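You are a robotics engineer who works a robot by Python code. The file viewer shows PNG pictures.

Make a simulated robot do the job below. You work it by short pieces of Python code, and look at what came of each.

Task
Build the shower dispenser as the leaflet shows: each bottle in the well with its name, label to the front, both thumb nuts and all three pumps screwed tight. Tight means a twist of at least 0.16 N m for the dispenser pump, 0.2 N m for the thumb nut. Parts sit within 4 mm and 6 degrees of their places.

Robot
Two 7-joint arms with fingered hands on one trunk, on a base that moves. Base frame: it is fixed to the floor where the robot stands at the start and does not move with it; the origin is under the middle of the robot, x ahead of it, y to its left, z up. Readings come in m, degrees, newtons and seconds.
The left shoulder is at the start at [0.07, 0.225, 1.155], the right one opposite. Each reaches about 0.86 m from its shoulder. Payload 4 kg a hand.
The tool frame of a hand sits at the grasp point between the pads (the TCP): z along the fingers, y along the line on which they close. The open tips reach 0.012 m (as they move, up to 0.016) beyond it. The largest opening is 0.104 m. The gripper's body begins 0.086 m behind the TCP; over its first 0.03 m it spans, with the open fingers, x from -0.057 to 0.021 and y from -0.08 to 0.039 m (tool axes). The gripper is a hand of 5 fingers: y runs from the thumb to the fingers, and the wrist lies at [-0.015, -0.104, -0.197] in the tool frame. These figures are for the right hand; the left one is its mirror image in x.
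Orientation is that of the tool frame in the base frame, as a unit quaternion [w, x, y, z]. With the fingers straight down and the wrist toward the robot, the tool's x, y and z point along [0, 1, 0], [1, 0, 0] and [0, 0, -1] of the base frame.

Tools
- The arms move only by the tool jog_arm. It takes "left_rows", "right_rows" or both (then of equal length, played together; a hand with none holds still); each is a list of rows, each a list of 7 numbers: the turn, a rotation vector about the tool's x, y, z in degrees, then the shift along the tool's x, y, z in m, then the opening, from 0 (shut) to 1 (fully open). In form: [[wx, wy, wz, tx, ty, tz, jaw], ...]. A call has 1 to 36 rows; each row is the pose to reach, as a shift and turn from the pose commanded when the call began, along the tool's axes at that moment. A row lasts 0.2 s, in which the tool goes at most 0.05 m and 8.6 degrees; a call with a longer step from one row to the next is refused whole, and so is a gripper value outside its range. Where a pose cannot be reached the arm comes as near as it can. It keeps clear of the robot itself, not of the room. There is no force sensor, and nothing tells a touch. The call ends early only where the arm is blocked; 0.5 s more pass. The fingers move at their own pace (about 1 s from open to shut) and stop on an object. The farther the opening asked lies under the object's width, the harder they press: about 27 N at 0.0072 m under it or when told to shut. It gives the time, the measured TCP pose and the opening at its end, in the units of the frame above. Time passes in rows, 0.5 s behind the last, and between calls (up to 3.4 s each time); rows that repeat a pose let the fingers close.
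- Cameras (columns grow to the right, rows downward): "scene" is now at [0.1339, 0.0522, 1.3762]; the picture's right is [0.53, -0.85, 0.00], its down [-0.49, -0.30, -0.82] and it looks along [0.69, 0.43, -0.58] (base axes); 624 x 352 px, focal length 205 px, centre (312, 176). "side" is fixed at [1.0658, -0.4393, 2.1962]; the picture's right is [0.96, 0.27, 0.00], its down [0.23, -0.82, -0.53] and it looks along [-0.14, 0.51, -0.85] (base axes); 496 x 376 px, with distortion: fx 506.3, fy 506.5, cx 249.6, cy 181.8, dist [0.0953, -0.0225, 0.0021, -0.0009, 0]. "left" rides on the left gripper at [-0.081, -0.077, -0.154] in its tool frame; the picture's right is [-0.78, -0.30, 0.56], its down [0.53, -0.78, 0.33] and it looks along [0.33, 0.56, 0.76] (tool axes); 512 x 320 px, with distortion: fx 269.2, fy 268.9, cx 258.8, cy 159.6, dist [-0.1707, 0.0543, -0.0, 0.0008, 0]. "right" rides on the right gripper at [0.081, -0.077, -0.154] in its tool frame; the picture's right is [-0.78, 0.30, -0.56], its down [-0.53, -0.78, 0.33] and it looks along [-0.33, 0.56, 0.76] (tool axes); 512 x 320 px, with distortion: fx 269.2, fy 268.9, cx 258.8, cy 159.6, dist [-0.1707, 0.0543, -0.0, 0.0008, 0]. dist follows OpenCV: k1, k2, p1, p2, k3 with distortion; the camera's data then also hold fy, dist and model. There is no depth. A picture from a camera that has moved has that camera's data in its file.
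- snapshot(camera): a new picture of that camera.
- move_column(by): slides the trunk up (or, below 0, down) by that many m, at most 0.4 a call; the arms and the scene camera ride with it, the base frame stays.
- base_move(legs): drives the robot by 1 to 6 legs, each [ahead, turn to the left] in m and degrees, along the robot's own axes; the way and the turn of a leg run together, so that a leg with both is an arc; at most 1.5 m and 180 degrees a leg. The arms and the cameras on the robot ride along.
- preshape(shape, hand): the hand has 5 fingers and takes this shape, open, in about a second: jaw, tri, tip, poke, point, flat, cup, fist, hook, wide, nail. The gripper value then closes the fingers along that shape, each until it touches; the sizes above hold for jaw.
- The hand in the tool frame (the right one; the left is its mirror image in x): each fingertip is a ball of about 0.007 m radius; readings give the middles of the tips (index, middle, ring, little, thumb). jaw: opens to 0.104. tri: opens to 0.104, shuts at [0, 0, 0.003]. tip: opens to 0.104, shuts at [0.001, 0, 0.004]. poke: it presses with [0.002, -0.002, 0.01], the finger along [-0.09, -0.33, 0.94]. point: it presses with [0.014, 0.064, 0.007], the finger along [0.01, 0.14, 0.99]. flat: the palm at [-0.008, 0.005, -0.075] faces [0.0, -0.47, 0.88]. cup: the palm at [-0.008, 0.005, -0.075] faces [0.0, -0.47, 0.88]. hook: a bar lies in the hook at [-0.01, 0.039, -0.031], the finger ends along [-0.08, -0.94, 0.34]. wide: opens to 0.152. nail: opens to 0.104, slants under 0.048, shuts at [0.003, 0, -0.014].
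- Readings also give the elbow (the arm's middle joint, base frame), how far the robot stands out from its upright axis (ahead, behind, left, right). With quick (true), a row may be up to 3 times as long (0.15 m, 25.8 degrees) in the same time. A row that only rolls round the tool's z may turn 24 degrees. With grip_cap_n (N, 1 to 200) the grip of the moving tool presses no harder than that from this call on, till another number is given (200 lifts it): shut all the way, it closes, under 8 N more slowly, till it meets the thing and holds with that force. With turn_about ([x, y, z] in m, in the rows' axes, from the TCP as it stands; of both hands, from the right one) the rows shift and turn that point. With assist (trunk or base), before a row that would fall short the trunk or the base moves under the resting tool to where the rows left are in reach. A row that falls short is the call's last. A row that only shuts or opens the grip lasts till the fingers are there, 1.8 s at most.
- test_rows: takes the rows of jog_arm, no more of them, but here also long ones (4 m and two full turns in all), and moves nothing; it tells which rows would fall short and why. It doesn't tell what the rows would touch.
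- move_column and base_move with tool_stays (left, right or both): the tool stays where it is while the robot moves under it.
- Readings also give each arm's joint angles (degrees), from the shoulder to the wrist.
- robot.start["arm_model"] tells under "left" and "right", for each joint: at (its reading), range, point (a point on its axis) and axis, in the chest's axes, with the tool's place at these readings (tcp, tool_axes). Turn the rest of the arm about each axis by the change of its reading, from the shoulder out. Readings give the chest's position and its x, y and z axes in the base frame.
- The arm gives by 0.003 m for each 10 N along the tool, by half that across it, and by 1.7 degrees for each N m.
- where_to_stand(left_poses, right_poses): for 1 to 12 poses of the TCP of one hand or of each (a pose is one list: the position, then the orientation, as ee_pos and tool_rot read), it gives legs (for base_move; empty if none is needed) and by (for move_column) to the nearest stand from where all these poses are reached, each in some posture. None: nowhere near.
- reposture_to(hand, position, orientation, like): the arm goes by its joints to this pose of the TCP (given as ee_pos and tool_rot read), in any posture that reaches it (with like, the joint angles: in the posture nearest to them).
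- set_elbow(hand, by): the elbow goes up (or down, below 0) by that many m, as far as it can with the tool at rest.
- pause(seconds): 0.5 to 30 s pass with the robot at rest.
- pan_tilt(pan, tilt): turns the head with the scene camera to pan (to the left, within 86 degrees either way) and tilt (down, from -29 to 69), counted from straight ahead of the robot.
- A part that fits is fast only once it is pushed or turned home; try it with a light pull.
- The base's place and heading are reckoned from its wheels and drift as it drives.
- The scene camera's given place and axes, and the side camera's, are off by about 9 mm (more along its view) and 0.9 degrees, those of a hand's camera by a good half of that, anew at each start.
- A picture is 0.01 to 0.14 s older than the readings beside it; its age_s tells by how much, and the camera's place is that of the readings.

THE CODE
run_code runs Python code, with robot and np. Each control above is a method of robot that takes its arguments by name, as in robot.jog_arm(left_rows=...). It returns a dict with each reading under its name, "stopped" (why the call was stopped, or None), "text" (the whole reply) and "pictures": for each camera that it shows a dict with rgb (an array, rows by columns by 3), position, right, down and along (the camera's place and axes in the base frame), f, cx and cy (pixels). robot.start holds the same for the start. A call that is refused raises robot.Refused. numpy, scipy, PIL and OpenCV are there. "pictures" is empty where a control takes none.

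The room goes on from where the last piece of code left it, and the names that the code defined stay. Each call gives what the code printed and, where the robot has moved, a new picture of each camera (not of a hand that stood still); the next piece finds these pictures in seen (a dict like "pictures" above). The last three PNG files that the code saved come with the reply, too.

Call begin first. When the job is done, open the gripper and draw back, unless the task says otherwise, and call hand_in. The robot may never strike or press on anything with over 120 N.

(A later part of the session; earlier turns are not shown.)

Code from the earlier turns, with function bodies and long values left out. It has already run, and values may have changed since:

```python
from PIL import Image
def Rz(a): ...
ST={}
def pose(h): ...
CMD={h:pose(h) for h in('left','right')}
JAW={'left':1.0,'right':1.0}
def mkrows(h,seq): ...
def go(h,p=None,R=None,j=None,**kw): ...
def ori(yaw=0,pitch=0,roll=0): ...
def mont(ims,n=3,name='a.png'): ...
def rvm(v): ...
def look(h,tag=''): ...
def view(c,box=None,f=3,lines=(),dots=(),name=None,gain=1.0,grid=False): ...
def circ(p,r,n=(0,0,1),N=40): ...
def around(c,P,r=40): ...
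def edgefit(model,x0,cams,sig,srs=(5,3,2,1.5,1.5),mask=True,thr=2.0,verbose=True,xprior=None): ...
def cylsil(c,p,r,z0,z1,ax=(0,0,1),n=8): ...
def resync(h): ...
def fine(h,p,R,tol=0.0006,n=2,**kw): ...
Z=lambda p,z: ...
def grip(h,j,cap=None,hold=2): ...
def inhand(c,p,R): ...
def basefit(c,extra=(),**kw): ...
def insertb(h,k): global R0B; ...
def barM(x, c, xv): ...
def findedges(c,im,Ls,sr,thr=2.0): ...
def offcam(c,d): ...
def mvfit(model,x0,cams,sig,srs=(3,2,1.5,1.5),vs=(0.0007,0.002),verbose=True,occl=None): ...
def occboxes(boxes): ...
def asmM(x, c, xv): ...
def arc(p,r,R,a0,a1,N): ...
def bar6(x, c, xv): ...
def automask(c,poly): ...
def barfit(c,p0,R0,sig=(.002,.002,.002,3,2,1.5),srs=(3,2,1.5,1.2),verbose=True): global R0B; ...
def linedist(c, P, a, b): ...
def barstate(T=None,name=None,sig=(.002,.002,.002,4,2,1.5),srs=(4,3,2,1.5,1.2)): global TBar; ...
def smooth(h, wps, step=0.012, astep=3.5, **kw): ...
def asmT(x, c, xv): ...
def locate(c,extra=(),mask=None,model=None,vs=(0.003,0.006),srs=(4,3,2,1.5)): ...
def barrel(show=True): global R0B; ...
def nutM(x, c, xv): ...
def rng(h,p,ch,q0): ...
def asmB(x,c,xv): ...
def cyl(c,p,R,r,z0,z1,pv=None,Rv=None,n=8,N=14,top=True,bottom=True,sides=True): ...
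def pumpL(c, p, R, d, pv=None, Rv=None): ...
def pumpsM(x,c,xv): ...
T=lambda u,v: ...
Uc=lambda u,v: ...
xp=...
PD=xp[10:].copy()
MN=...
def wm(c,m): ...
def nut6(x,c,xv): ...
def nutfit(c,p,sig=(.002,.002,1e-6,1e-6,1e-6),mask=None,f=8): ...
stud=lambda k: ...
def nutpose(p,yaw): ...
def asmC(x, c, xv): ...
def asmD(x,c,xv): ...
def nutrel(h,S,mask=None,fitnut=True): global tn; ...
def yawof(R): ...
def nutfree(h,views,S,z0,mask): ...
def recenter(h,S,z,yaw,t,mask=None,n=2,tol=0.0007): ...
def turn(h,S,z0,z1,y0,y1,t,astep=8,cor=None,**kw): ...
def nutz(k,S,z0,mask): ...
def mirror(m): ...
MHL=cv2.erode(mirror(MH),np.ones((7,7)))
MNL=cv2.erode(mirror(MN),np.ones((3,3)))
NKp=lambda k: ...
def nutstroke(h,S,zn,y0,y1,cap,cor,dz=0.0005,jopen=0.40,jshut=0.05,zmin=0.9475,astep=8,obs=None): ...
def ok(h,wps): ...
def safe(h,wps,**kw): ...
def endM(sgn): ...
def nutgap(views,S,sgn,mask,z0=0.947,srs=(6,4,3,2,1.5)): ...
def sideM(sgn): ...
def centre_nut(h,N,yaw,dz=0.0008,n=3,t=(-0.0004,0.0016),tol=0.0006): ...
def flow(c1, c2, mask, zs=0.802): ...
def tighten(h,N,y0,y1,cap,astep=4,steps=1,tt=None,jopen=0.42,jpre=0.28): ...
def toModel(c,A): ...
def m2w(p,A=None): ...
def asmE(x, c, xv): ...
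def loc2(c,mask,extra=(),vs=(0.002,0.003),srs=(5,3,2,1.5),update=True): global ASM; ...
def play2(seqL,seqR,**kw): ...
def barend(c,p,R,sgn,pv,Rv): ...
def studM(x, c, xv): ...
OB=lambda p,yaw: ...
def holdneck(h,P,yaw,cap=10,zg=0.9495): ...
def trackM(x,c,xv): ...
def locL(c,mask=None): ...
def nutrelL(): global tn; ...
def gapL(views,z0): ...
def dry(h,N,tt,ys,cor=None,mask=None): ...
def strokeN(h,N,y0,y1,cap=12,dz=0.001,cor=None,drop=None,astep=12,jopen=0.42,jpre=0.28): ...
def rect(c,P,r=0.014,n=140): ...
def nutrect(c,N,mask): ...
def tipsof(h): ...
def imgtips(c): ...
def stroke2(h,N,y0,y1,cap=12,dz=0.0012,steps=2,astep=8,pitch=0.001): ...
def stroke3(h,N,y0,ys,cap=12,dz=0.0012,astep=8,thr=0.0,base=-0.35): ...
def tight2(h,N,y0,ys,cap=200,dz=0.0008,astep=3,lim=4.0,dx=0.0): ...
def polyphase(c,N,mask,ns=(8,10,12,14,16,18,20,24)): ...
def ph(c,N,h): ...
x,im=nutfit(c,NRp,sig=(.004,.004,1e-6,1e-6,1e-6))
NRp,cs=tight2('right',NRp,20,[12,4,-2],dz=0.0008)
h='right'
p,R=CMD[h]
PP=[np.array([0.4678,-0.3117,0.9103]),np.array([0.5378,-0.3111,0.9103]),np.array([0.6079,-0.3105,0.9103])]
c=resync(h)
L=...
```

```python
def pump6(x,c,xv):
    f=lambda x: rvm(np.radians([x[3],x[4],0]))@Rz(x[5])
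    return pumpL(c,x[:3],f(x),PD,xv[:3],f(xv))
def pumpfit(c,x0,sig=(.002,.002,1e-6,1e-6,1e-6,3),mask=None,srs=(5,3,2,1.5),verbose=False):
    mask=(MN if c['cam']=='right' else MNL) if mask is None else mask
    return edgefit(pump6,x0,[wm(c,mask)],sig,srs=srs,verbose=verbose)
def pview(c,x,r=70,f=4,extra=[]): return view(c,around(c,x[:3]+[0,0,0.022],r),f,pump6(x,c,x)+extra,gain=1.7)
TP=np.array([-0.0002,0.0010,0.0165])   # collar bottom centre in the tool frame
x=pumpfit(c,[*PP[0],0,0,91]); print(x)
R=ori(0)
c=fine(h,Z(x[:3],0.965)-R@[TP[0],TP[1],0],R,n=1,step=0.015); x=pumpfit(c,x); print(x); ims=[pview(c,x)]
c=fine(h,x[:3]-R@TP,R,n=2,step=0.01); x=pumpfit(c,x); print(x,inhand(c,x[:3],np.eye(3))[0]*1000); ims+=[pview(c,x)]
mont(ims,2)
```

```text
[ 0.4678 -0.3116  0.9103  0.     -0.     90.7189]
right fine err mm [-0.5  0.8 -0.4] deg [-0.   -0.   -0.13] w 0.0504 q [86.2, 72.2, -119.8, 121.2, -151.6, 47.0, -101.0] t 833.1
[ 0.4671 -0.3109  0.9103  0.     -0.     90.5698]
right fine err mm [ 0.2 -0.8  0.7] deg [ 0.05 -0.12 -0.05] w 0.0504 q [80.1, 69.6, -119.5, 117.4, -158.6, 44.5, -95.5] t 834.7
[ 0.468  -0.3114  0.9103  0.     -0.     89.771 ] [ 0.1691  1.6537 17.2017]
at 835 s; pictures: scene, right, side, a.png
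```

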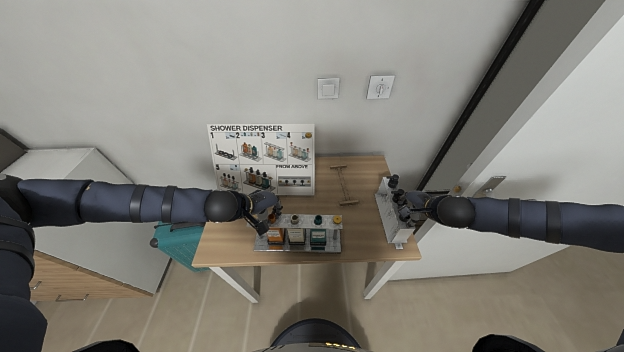

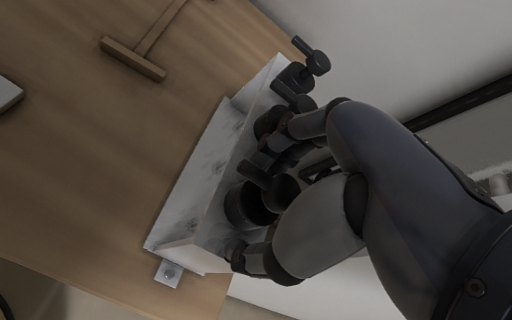

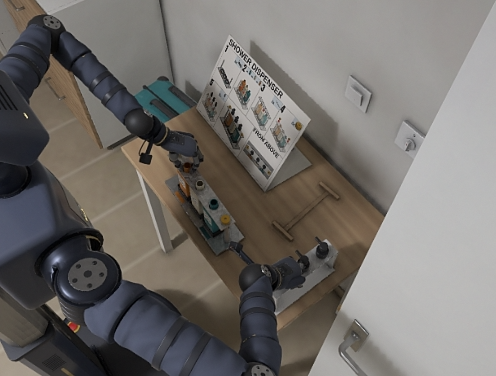

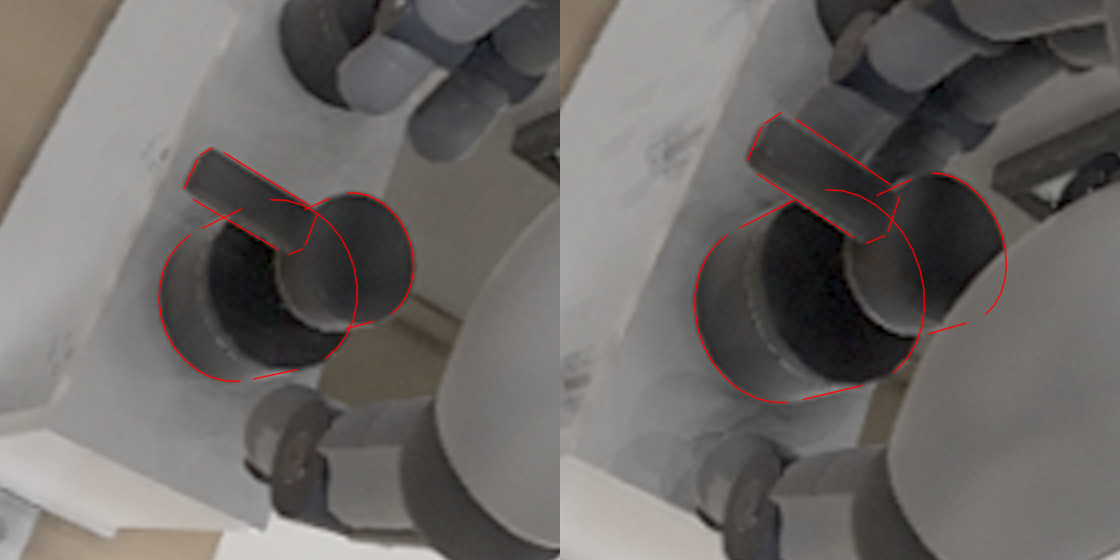

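```python
grip(h,0.36,8,hold=1); grip(h,0.0,8,hold=3)
c=look(h); x=pumpfit(c,x,sig=(.002,.002,1e-6,2,2,3)); print(x); ims=[pview(c,x)]
p,R=CMD[h]
go(h,p+[0,0,0.04],R,step=0.008)
c=look(h); x2=pumpfit(c,x+[0,0,0.04,0,0,0],sig=(.002,.002,.001,2,2,3)); print(x2,inhand(c,x2[:3],np.eye(3))[0]*1000); ims+=[pview(c,x2)]
mont(ims,2)
```

```text
right width 0.0354 tips [[7.6, 24.8, 4.0], [-9.1, 24.9, 4.3], [0.0, -24.2, 3.4]]
right width 0.0279 tips [[7.7, 20.5, 3.8], [-8.6, 21.1, 3.7], [0.2, -22.2, 3.2]]
[ 0.4682 -0.3112  0.9103 -0.1682  1.588  95.7264]
right p [ 0.4647 -0.3094  0.9661] err mm [-1.6  2.2 -1.4] rot err [-0.12 -0.03  0.11] w 0.0273 q [85.2, 72.8, -118.2, 122.0, -151.4, 47.7, -101.7] elb [ 0.18 -0.53  1.31] t 838.7
[ 0.4658 -0.3093  0.9499 -0.3614  0.8488 91.8299] [ 0.1822  1.3287 16.4405]
at 839 s; pictures: scene, right, side, a.png
```

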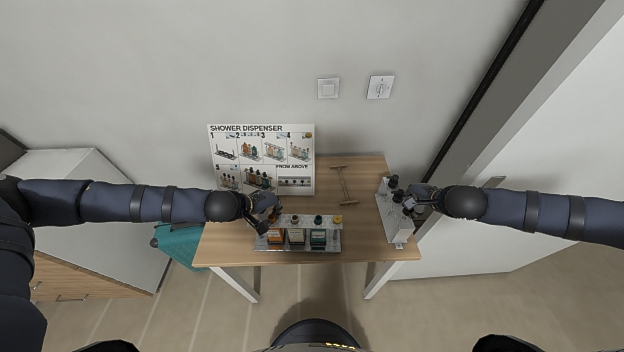

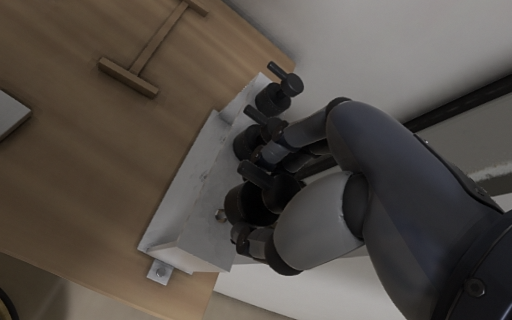

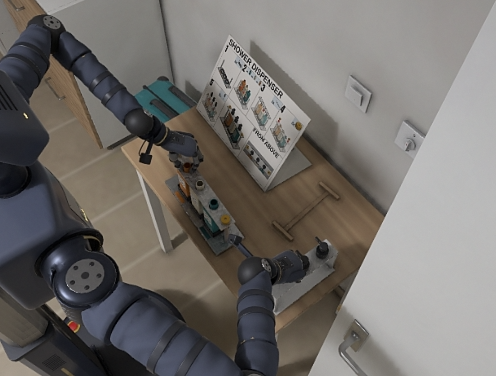

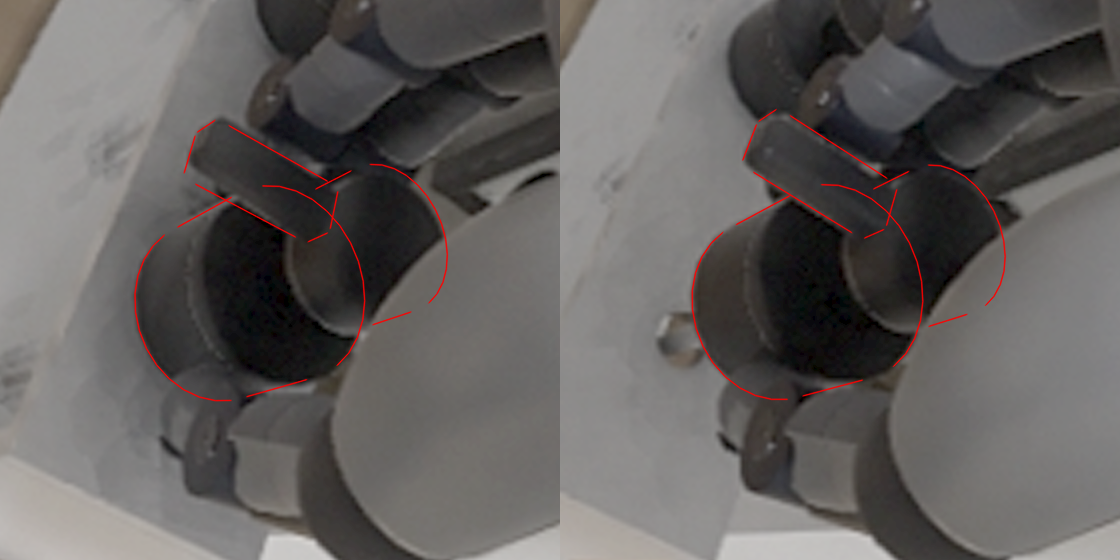

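```python
c=resync(h); R=ori(0)
go(h,Z(PP[0],1.01)-R@TP,R,step=0.008,quiet=True); c1=resync(h)
go(h,Z(PP[0],1.09)-R@TP,R,step=0.012); c=resync(h)
P=c['tp2']+c['tR2']@TP
x=pumpfit(c,[*P,0,0,91],sig=(.002,.002,.001,2,2,3)); print(x,inhand(c,x[:3],np.eye(3))[0]*1000)
ax=np.array([x[:3]-[0,0,0.102*t] for t in np.linspace(0,1,5)])
mont([view(c,around(c,x[:3]-[0,0,0.03],70),6,pump6(x,c,x),dots=ax,gain=1.5),view(c1,around(c,x[:3]-[0,0,0.03],70),6,gain=1.5)],2)
```

```text
right p [ 0.4669 -0.3116  1.1072] err mm [ 0.1 -0.1  0.7] rot err [-0.07 -0.15 -0.09] w 0.0273 q [100.9, 80.2, -106.7, 129.8, -123.6, 61.9, -121.3] elb [ 0.15 -0.55  1.34] t 842.5
[ 0.4698 -0.3131  1.0857 -0.0166 -0.6321 89.0615] [-1.5252  3.7793 21.3924]
at 843 s; pictures: scene, right, side, a.png
```

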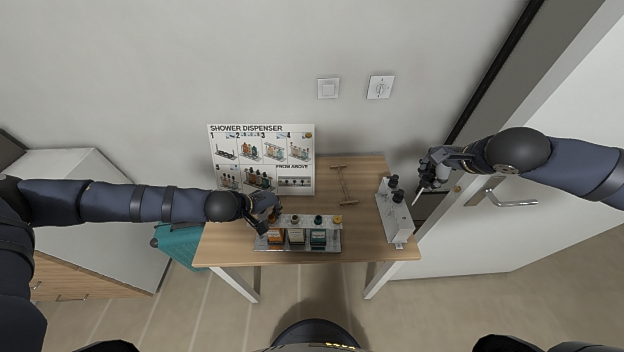

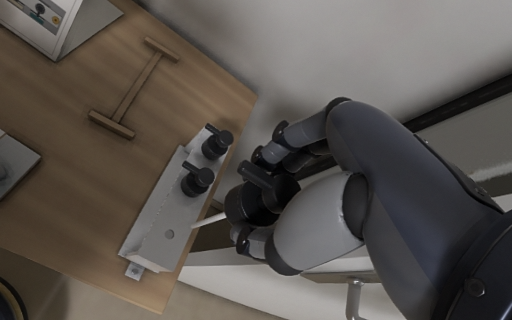

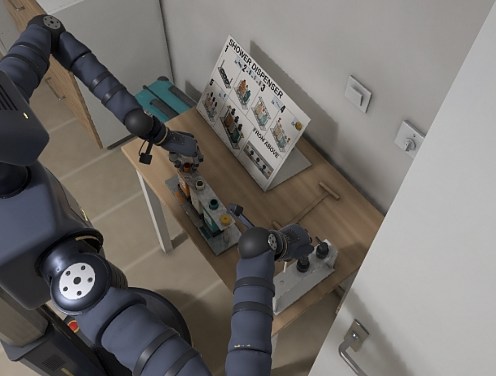

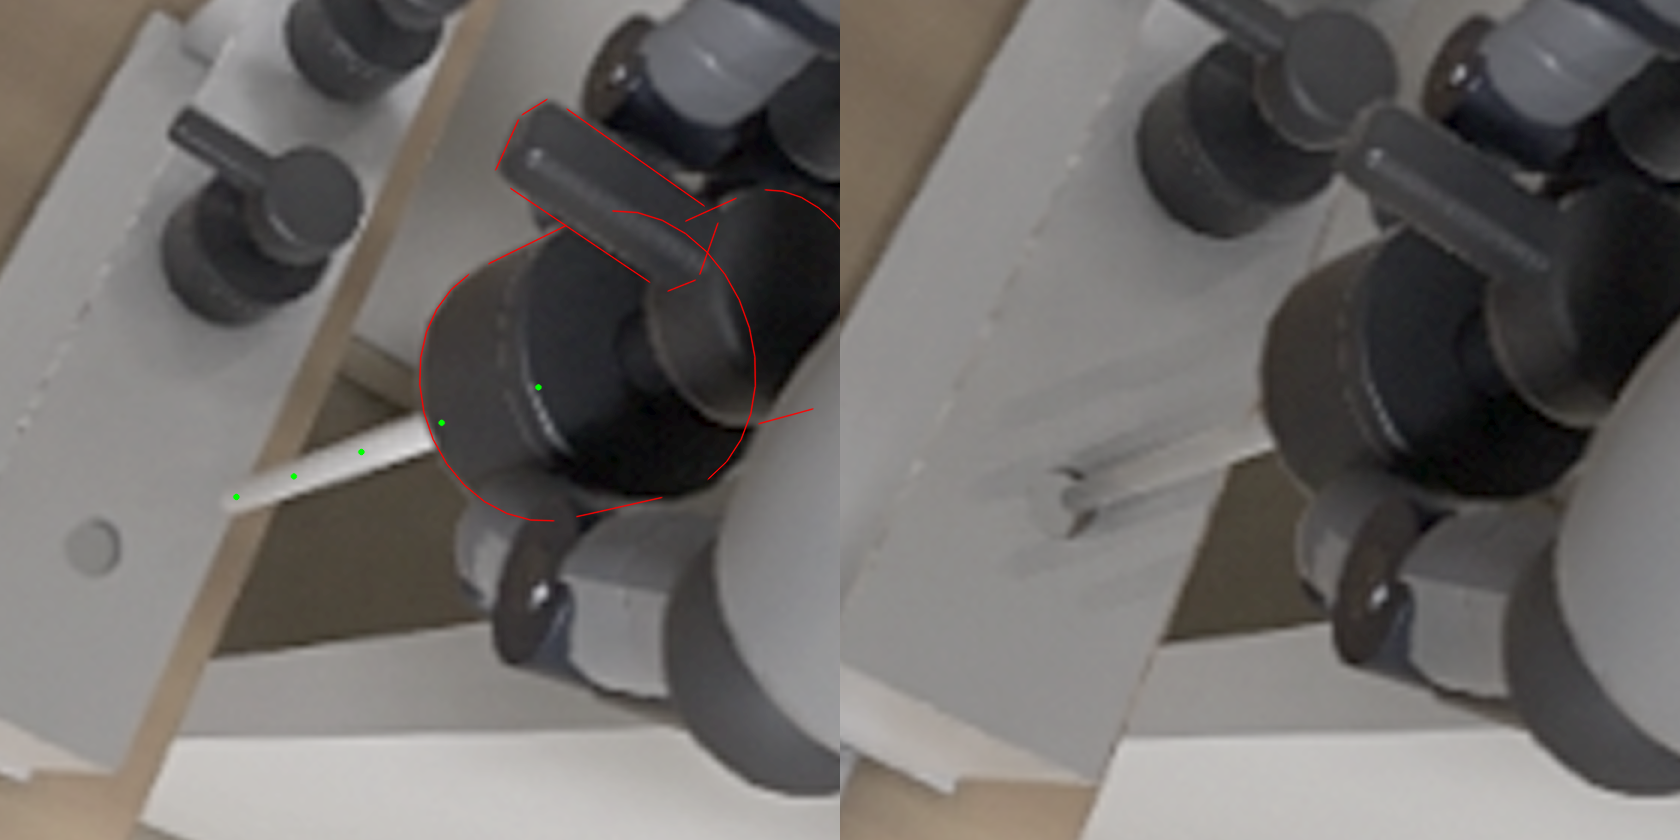

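```python
NT=np.array([0.449,-0.0235,0.954])
R=ori(50)
wps=[(Z([0.455,-0.12,0],1.09)-R@TP,R,None),(Z(NT,1.09)-R@TP,R,None),(Z(NT,1.075)-R@TP,R,None)]
if ok(h,wps): smooth(h,wps,step=0.02,astep=6)
c=resync(h); cl=look('left')
def neckfit(c,P,mask): return edgefit(lambda x,c,xv:[circ(x,0.0094,N=30)],Z(P,0.954),[wm(c,mask)],[.003,.003,1e-6],srs=(5,3,2,1.5),verbose=False)
P=c['tp2']+c['tR2']@TP; tip=P+c['tR2'][:,2]*0.102
print(P,tip)
mont([view(k,around(k,NT+[0,0,0.02],45),8,[circ(NT,0.0094)],dots=[tip,tip+[0,0,0.02],tip+[0,0,0.04]],gain=1.5) for k in (c,cl)],2)
```

```text
right p [ 0.4494 -0.0245  1.0906] err mm [ 1.2 -0.4 -0.9] rot err [-0.16  0.16  0.06] w 0.0279 q [98.2, 37.5, -106.5, 122.5, -117.3, 48.2, -133.3] elb [ 0.34 -0.41  1.36] t 847.0
[ 0.4506 -0.0245  1.0746] [ 0.4505 -0.0247  0.9726]
at 847 s; pictures: scene, right, side, a.png
```

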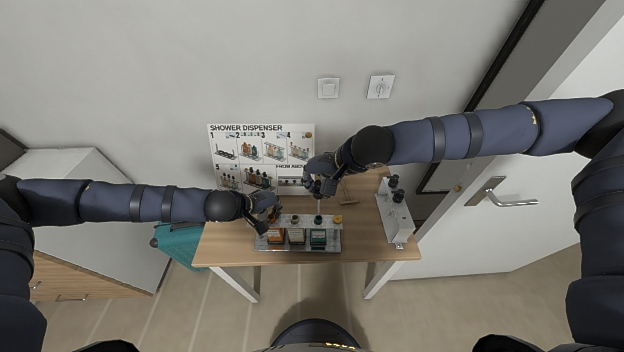

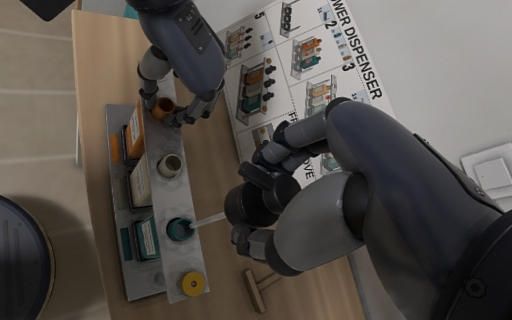

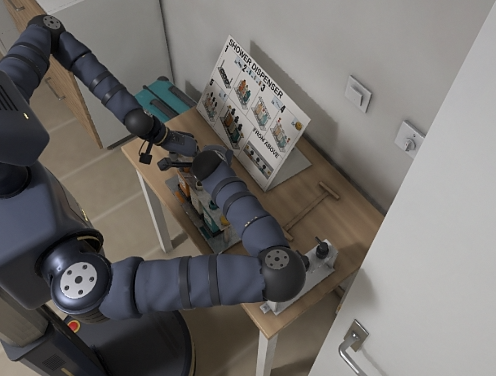

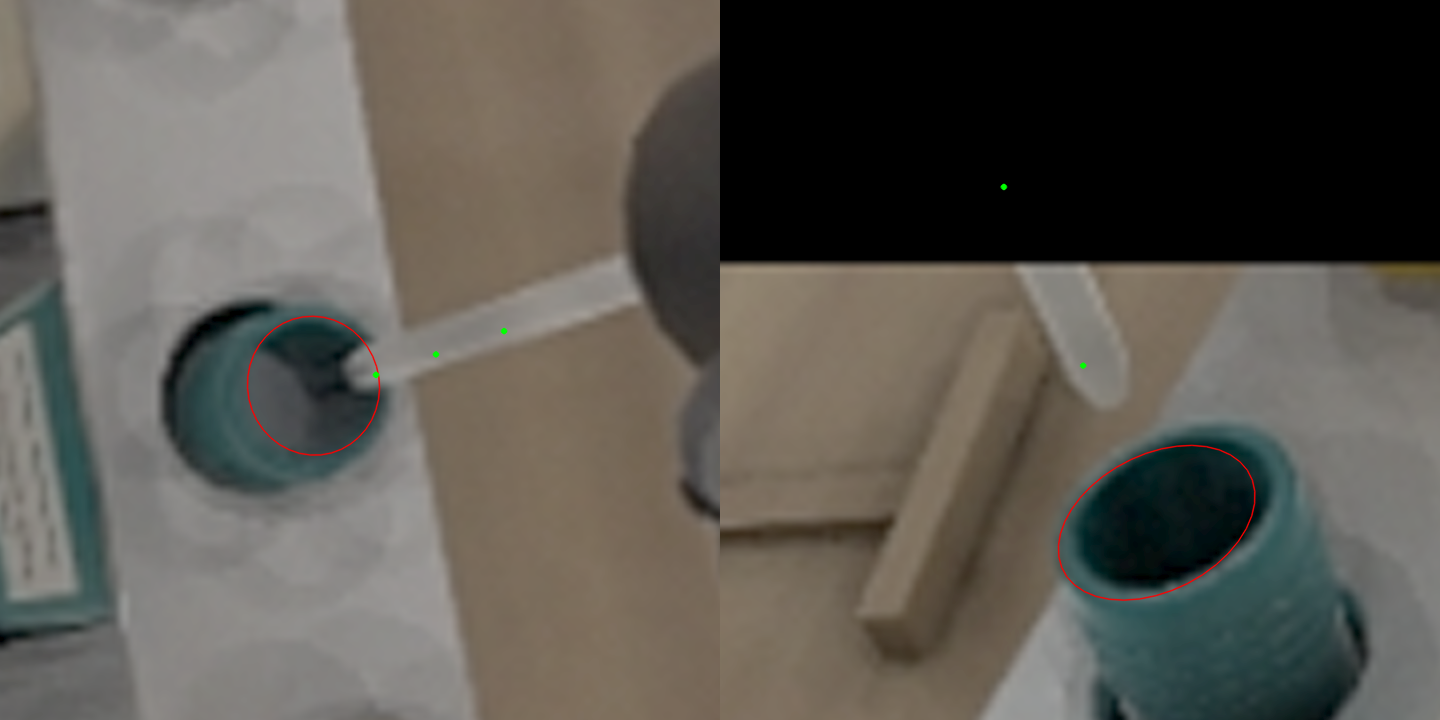

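```python
NTr=neckfit(c,NT,MN); NTl=neckfit(cl,NT,MHL); print(NTr,NTl)
go(h,Z(NTr,1.03)-R@TP,R,step=0.008,quiet=True); c1=resync(h); cl1=look('left')
go(h,Z(NTr,0.982)-R@TP,R,step=0.008); c=resync(h); cl=look('left')
P=c['tp2']+c['tR2']@TP
x=pumpfit(c,[*P,0,0,140],sig=(.002,.002,1e-6,2,2,3)); print(x,inhand(c,x[:3],np.eye(3))[0]*1000)
mont([view(k,around(k,NT+[0,0,0.01],55),6,[circ(NTr,0.0094)]+(pump6(x,k,x) if i>1 else []),gain=1.6) for i,k in enumerate((c1,cl1,c,cl))],2)
```

```text
[ 0.4457 -0.0272  0.954 ] [ 0.4479 -0.0248  0.954 ]
right p [ 0.4431 -0.0295  0.999 ] err mm [-1.8 -1.7  0.5] rot err [ 0.16 -0.   -0.05] w 0.0273 q [85.2, 36.9, -110.6, 119.0, -135.3, 43.8, -128.1] elb [ 0.34 -0.41  1.3 ] t 850.3
[  0.4428  -0.0291   0.9822  -0.536    2.7442 144.3694] [ 0.6696  0.5898 16.5014]
at 850 s; pictures: scene, right, side, a.png
```

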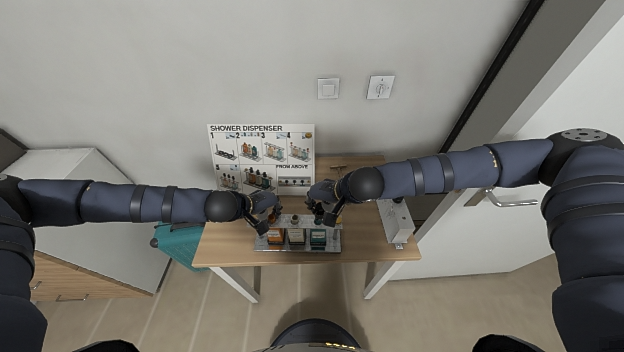

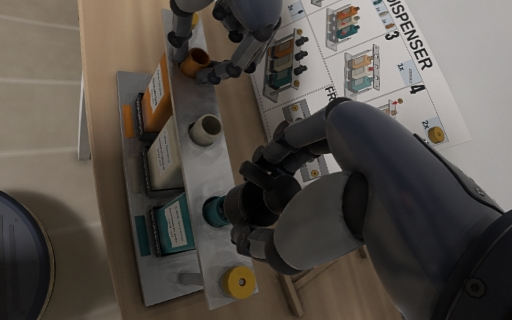

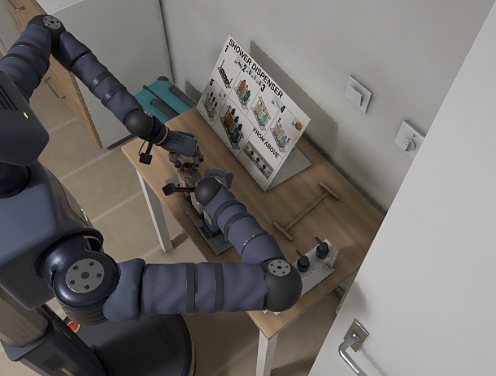

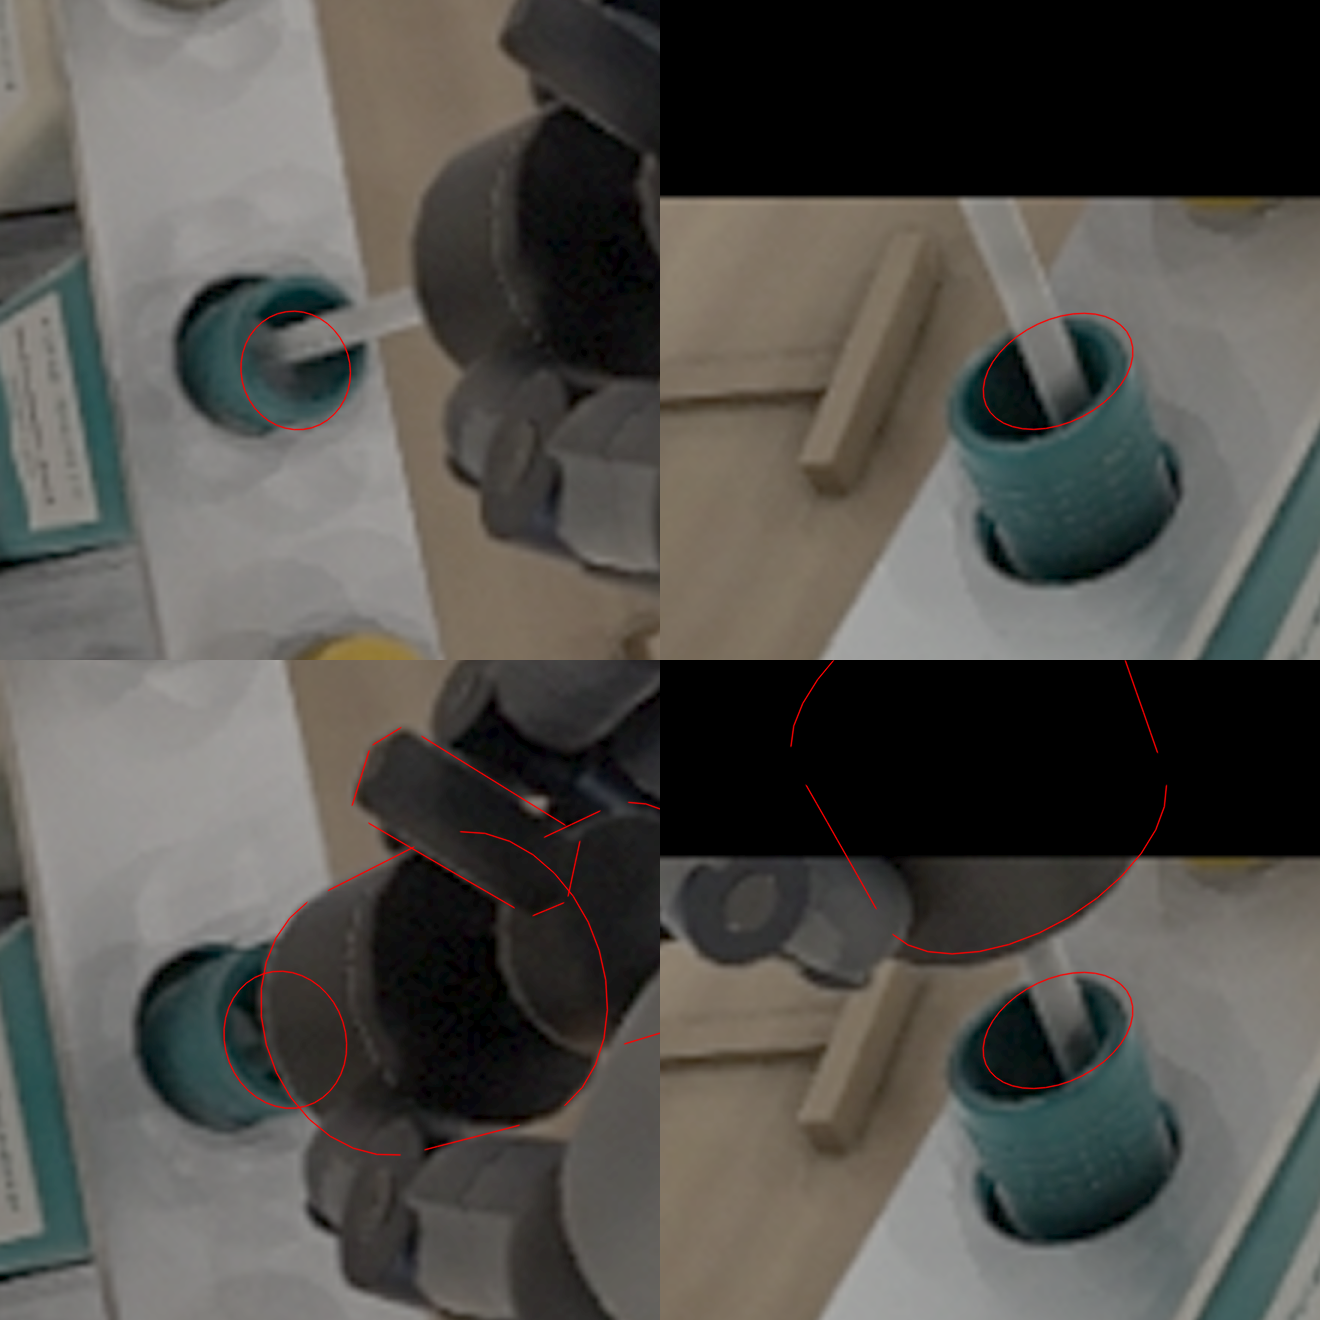

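```python
a=neckfit(c1,[0.448,-0.024,0.954],MN); print('neck in c1',a,'left',neckfit(cl,NTl,MHL))
NTr=Z([0.4478,-0.0245,0],0.954)
go(h,Z(NTr,0.975)-R@TP,R,step=0.005,quiet=True); c=resync(h)
go(h,Z(NTr,0.963)-R@TP,R,step=0.005); c=resync(h); cl=look('left')
P=c['tp2']+c['tR2']@TP; I=np.eye(3)
mont([view(k,around(k,NT+[0,0,0.0],50),7,cyl(k,Z(NTr,0.933),I,0.012,0,0.021)+[(l,1) for l in cyl(k,P,I,PD[0],0,PD[1])],gain=1.6) for i,k in enumerate((c,cl))],2)
```

```text
neck in c1 [ 0.4496 -0.0238  0.954 ] left [ 0.4481 -0.025   0.954 ]
right p [ 0.4475 -0.0254  0.9774] err mm [ 0.5 -0.2 -2.1] rot err [-0.25 -0.4  -0.05] w 0.0273 q [82.4, 35.3, -110.9, 116.7, -138.5, 43.5, -127.4] elb [ 0.35 -0.4   1.28] t 852.1
at 852 s; pictures: scene, right, side, a.png
```

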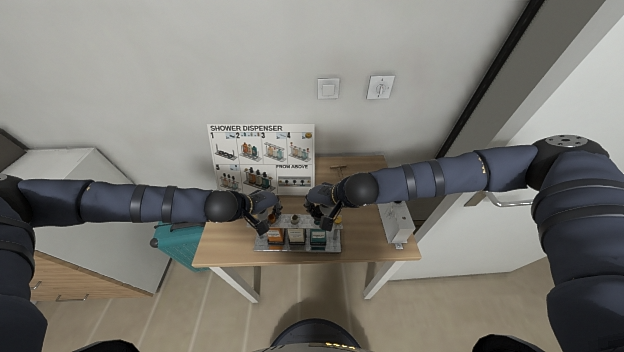

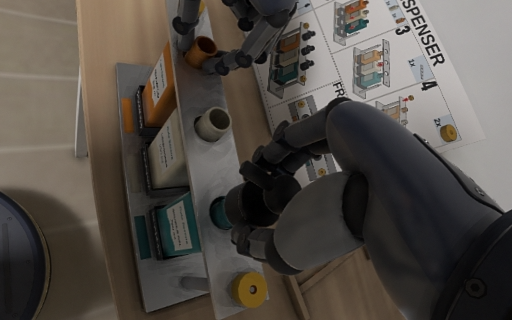

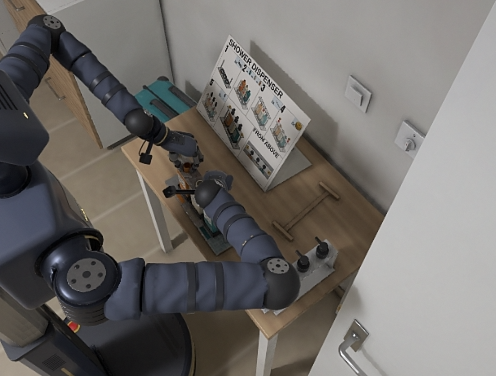

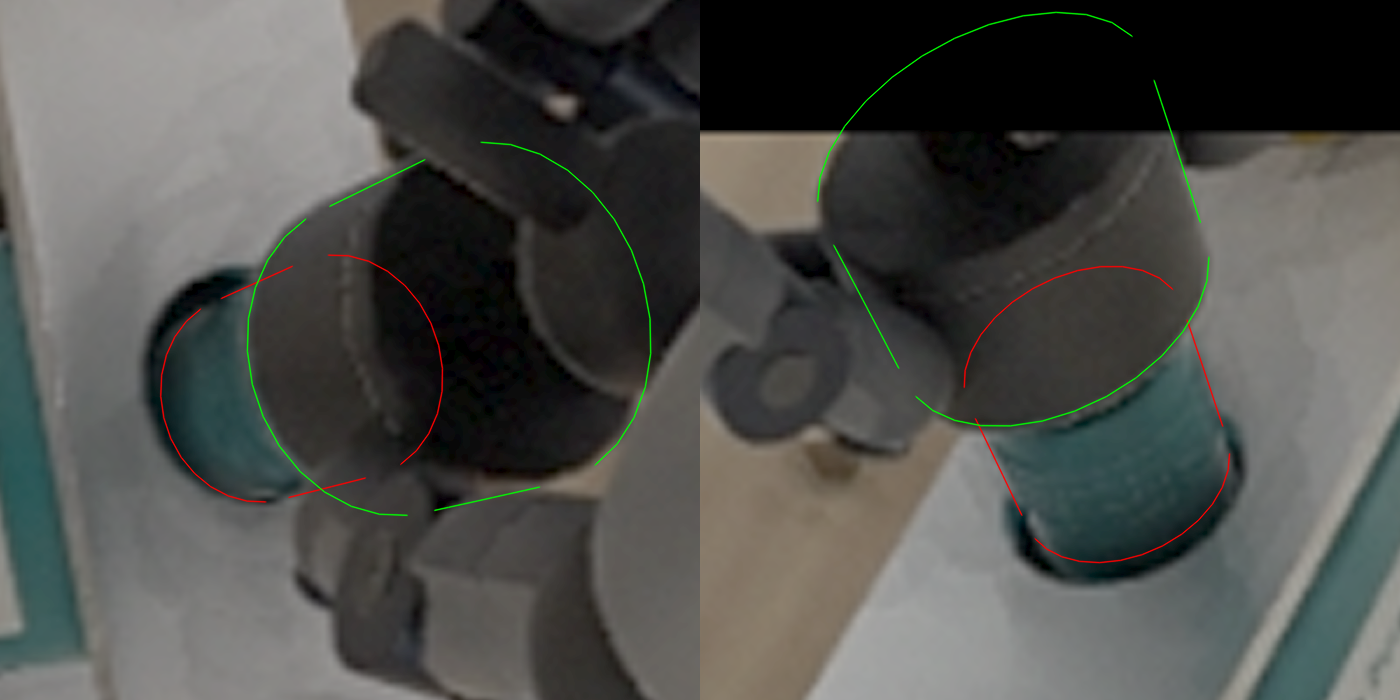

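```python
def collarM(x,c,xv):
    I=np.eye(3); e=c['position']-xv[:3]; a=np.degrees(np.arctan2(e[1],e[0]))
    return [arc(x[:3],PD[0],I,a-40,a+85,24),cylsil(c,x[:3],PD[0],0.001,0.02)[1]]
def colL(cl,P):
    x=edgefit(collarM,P,[wm(cl,MHL)],(.001,.001,.003),srs=(5,3,2,1.5),verbose=False); return x
def inh(c,yaw):
    P=c['tp2']+c['tR2']@TP
    x=pumpfit(c,[*P,0,0,yaw],sig=(.002,.002,1e-6,1e-6,1e-6,3)); return np.round(inhand(c,x[:3],np.eye(3))[0]*1000,1)
ims=[]
for z in (0.957,0.953,0.950):
    go(h,Z([0.448,-0.0243,0],z)-R@TP,R,step=0.003,quiet=True); c=resync(h); cl=look('left'); P=c['tp2']+c['tR2']@TP
    x=colL(cl,P); print(z,'hand says',P,'left cam',x,'inh',inh(c,140),'w',ST['right_width'])
    ims.append(view(cl,around(cl,NT,50),5,collarM(x,cl,x),gain=1.6)); ims.append(view(c,around(c,P,50),5,cyl(c,P,I,PD[0],0,PD[1]),gain=1.6))
mont(ims[0::2]+ims[1::2],3)
```

```text
0.957 hand says [ 0.4483 -0.024   0.9578] left cam [ 0.4479 -0.0238  0.9581] inh [-0.4  2.3 16.5] w 0.0273
0.953 hand says [ 0.448  -0.0241  0.953 ] left cam [ 0.4478 -0.0237  0.9527] inh [ 0.6  0.6 16.5] w 0.0263
0.95 hand says [ 0.4475 -0.0231  0.9496] left cam [ 0.4469 -0.0229  0.9488] inh [ 0.7  0.9 16.5] w 0.0264
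at 854 s; pictures: scene, right, side, a.png
```

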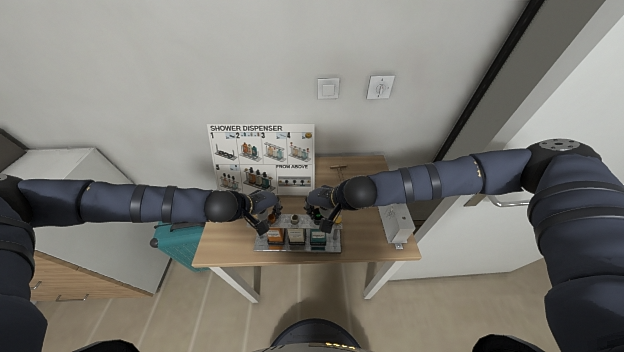

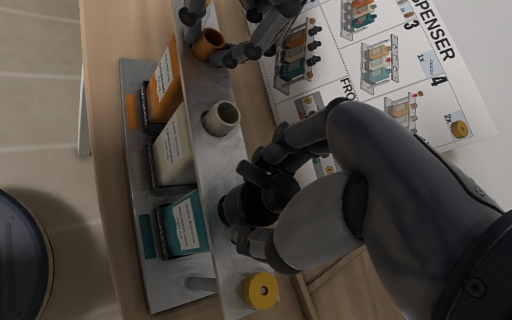

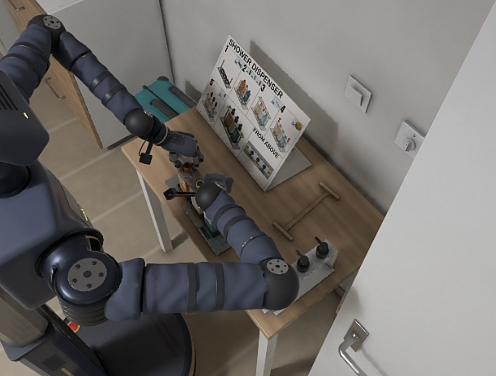

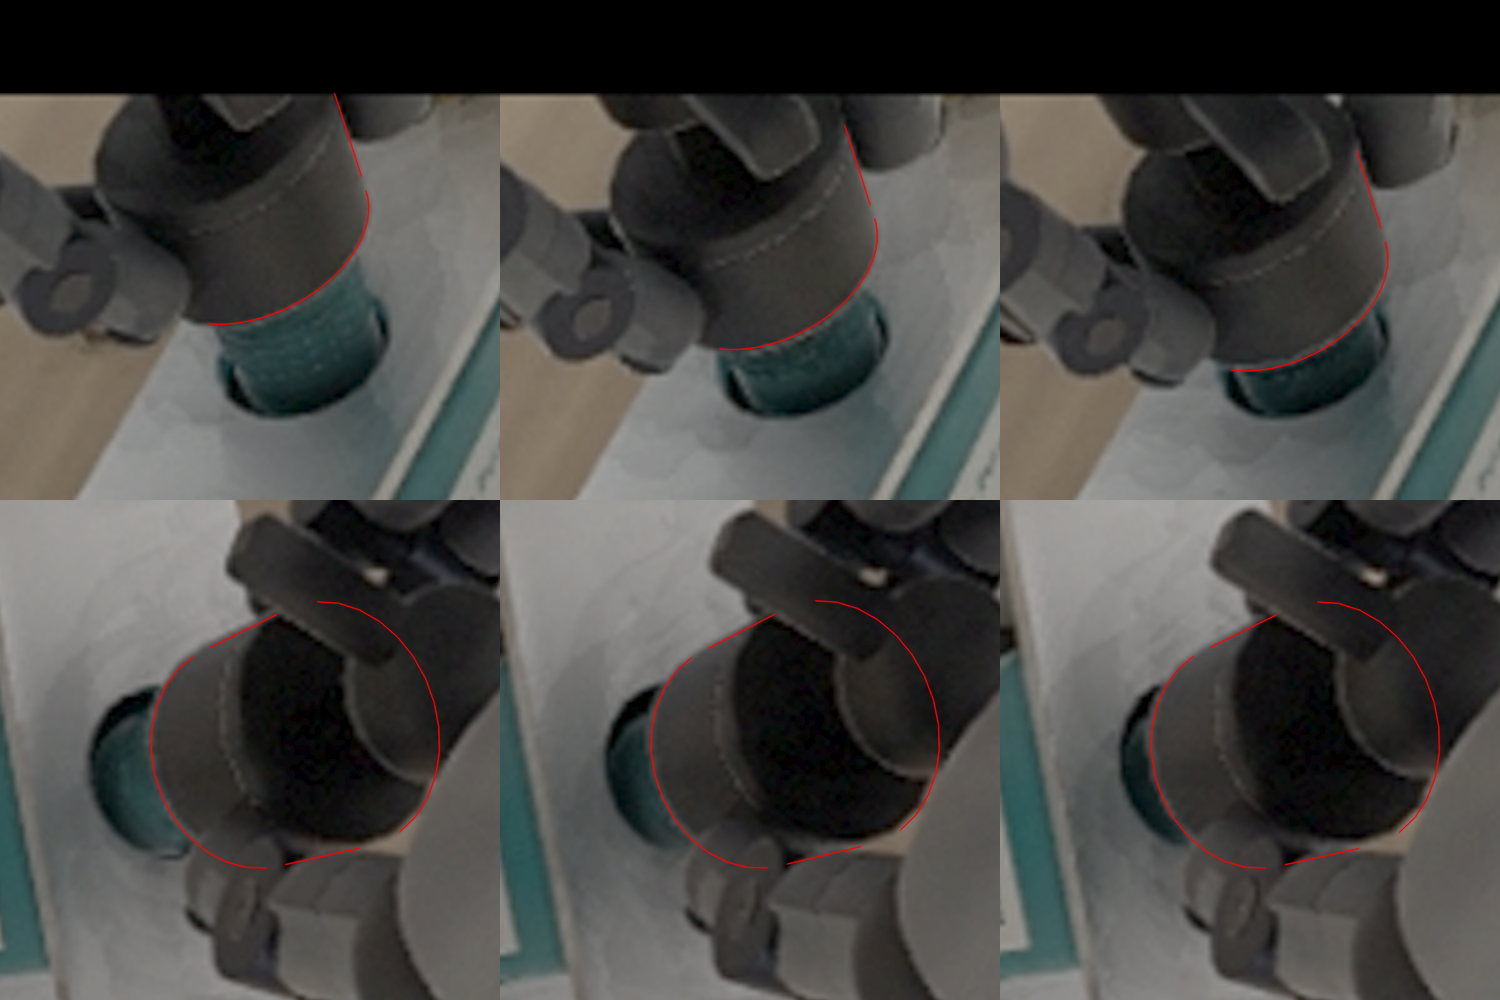

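```python
ims=[]; zp=x[2]
for k in range(4):
    zt=CMD[h][0][2]-0.0165-0.0025
    go(h,Z([0.448,-0.0243,0],zt)-R@TP,R,step=0.003,quiet=True); c=resync(h); cl=look('left'); P=c['tp2']+c['tR2']@TP
    x=colL(cl,P); print(round(zt,4),'hand says',P,'left cam',x,'inh',inh(c,140),'w',ST['right_width'],tipsof(h))
    ims.append(view(cl,around(cl,NT,50),5,collarM(x,cl,x),gain=1.6)); ims.append(view(c,around(c,P,50),5,cyl(c,P,I,PD[0],0,PD[1]),gain=1.6))
    if zp-x[2]<0.0008: break
    zp=x[2]
mont(ims[0::2]+ims[1::2],len(ims)//2)
```

```text
0.9471 hand says [ 0.449  -0.0246  0.9476] left cam [ 0.4483 -0.0243  0.946 ] inh [ 0.7  0.7 16.5] w 0.0264 [[7.2, 19.8, 4.2], [-8.5, 20.1, 4.3], [0.1, -21.0, 3.0]]
0.9451 hand says [ 0.4478 -0.0239  0.9454] left cam [ 0.447  -0.0238  0.944 ] inh [ 0.8  0.9 16.5] w 0.0264 [[7.2, 19.8, 4.2], [-8.5, 20.1, 4.3], [0.1, -21.0, 3.0]]
0.9429 hand says [ 0.4466 -0.0254  0.9434] left cam [ 0.4472 -0.024   0.9431] inh [ 0.2  1.2 16.5] w 0.0266 [[7.2, 19.8, 4.2], [-8.5, 20.1, 4.3], [-0.2, -21.7, 2.7]]
0.9409 hand says [ 0.4471 -0.0241  0.9428] left cam [ 0.4476 -0.0233  0.9433] inh [-0.   1.2 16.5] w 0.0267 [[8.0, 19.1, 3.4], [-8.5, 20.1, 4.3], [-0.2, -21.7, 2.7]]
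at 856 s; pictures: scene, right, side, a.png
```

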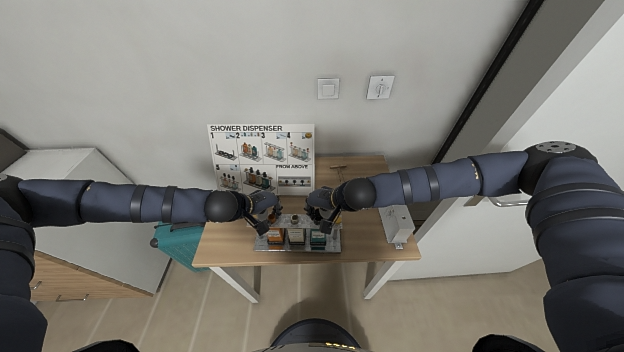

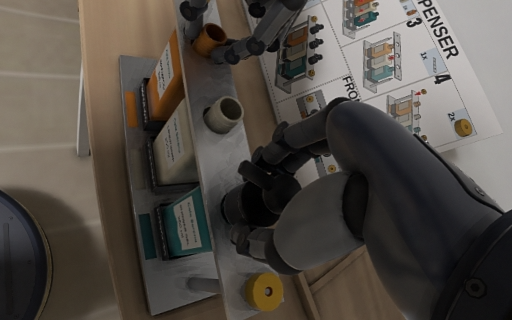

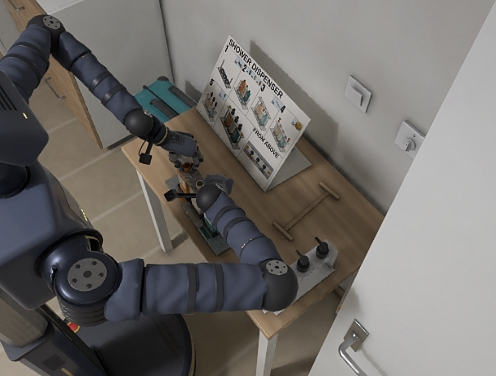

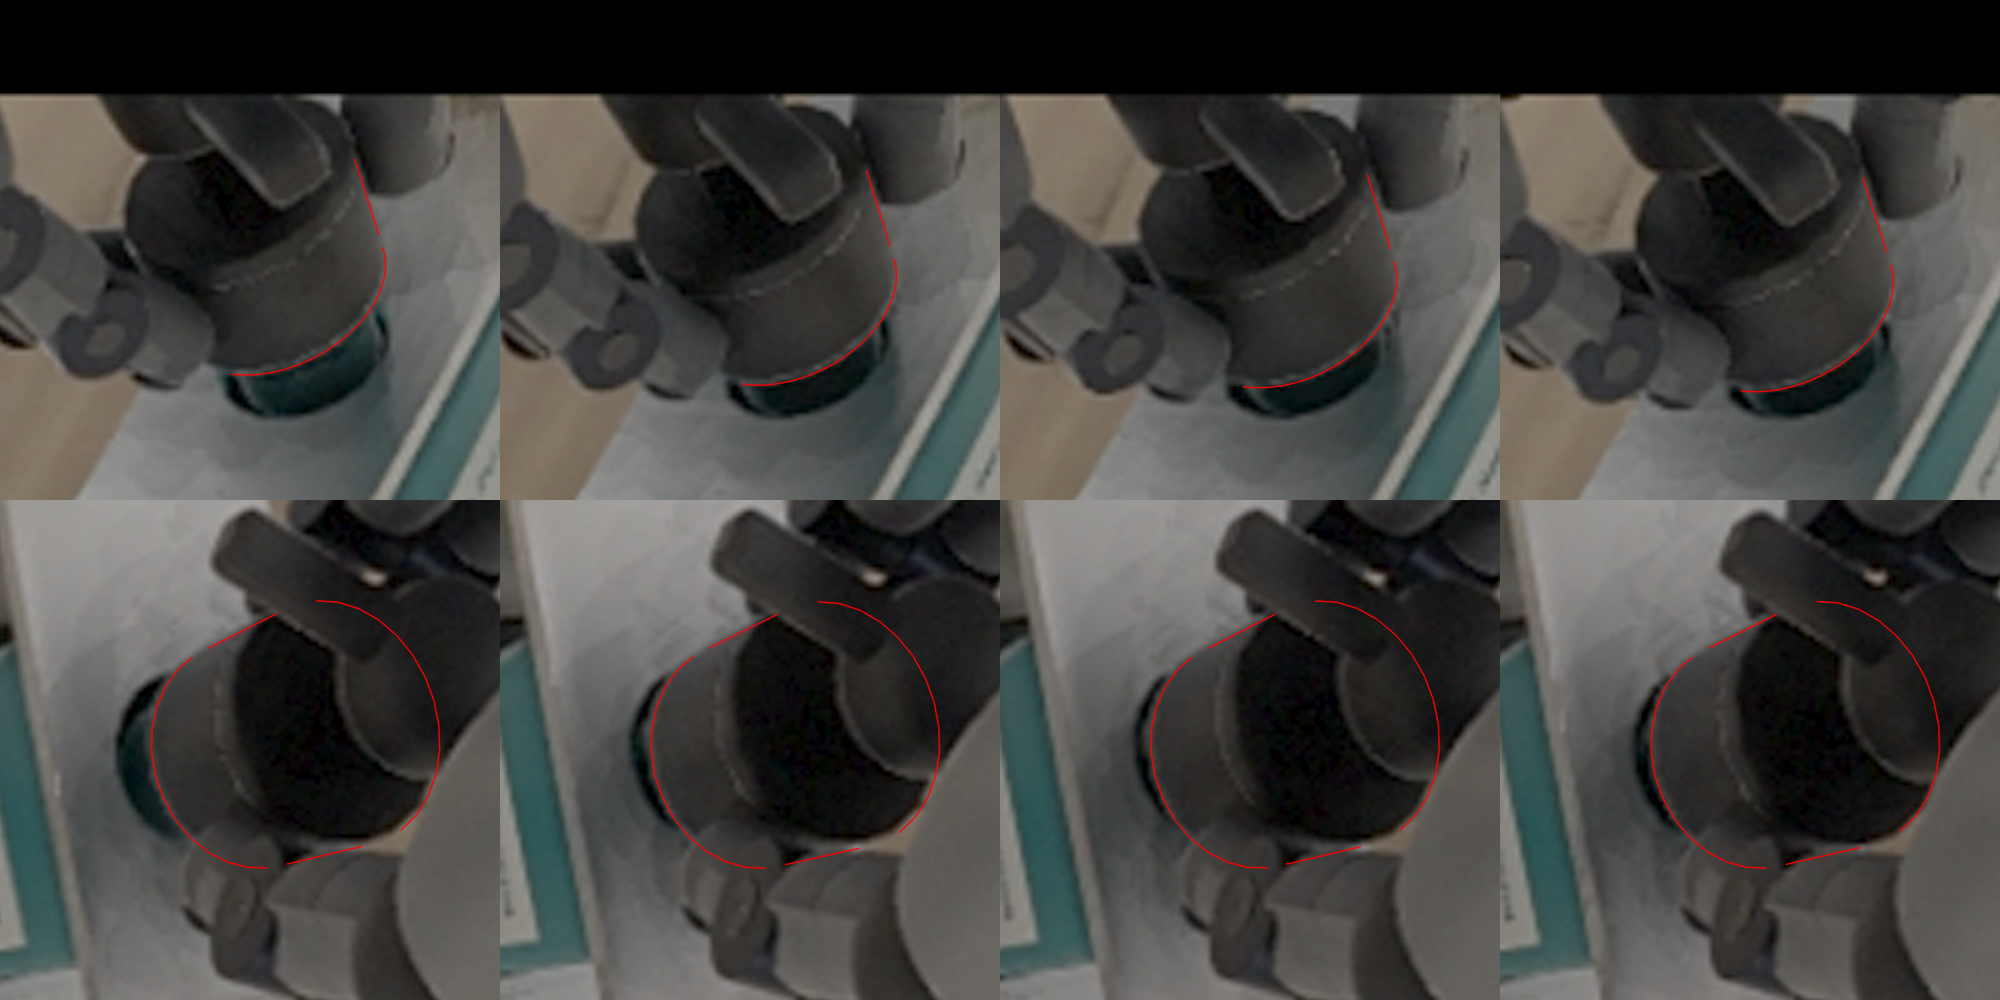

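```python
def turnseq(h,S,z0,z1,y0,y1,t,astep=8):
    n=int(np.ceil(abs(y1-y0)/astep)); return [(Z(S,z0+(z1-z0)*i/n)-ori(y0+(y1-y0)*i/n)@t,ori(y0+(y1-y0)*i/n),JAW[h]) for i in range(0,n+1)]
S=CMD[h][0]+CMD[h][1]@TP
seq=turnseq(h,S,S[2],S[2],50,-115,TP,8)
print(robot.test_rows(right_rows=mkrows(h,seq))['text'].split('\n')[0])
pl,Rl=pose('left')
ptsL={'cam':pl+Rl@[-0.081,-0.077,-0.154],'wrist':pl+Rl@[0.015,-0.104,-0.197],'palm':pl+Rl@[0.015,-0.02,-0.11]}
print(ptsL)
for p,R_,_ in seq[::2]:
    pr={'cam':p+R_@[0.081,-0.077,-0.154],'wrist':p+R_@[-0.015,-0.104,-0.197],'palm':p+R_@[-0.015,-0.02,-0.11]}
    d={(a,b):np.linalg.norm(pr[a]-ptsL[b]) for a in pr for b in ptsL}; k=sorted(d,key=d.get)[:2]
    print(round(yawof(R_)),[(q,round(d[q],3)) for q in k])
```

```text
every row is in reach
{'cam': array([0.3438, 0.1027, 1.1025]), 'wrist': array([0.3761, 0.1972, 1.1453]), 'palm': array([0.4459, 0.1487, 1.0593])}
50 [(('cam', 'cam'), np.float64(0.135)), (('palm', 'cam'), np.float64(0.186))]
34 [(('cam', 'cam'), np.float64(0.104)), (('palm', 'cam'), np.float64(0.181))]
19 [(('cam', 'cam'), np.float64(0.076)), (('cam', 'palm'), np.float64(0.165))]
3 [(('cam', 'cam'), np.float64(0.055)), (('cam', 'palm'), np.float64(0.136))]
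-13 [(('cam', 'cam'), np.float64(0.056)), (('cam', 'palm'), np.float64(0.109))]
-29 [(('cam', 'cam'), np.float64(0.077)), (('cam', 'palm'), np.float64(0.089))]
-44 [(('cam', 'palm'), np.float64(0.081)), (('wrist', 'cam'), np.float64(0.086))]
-60 [(('wrist', 'cam'), np.float64(0.079)), (('cam', 'palm'), np.float64(0.09))]
-76 [(('wrist', 'cam'), np.float64(0.088)), (('cam', 'palm'), np.float64(0.112))]
-91 [(('wrist', 'cam'), np.float64(0.108)), (('wrist', 'palm'), np.float64(0.119))]
-107 [(('wrist', 'palm'), np.float64(0.12)), (('wrist', 'cam'), np.float64(0.133))]
at 856 s; pictures: scene, side
```

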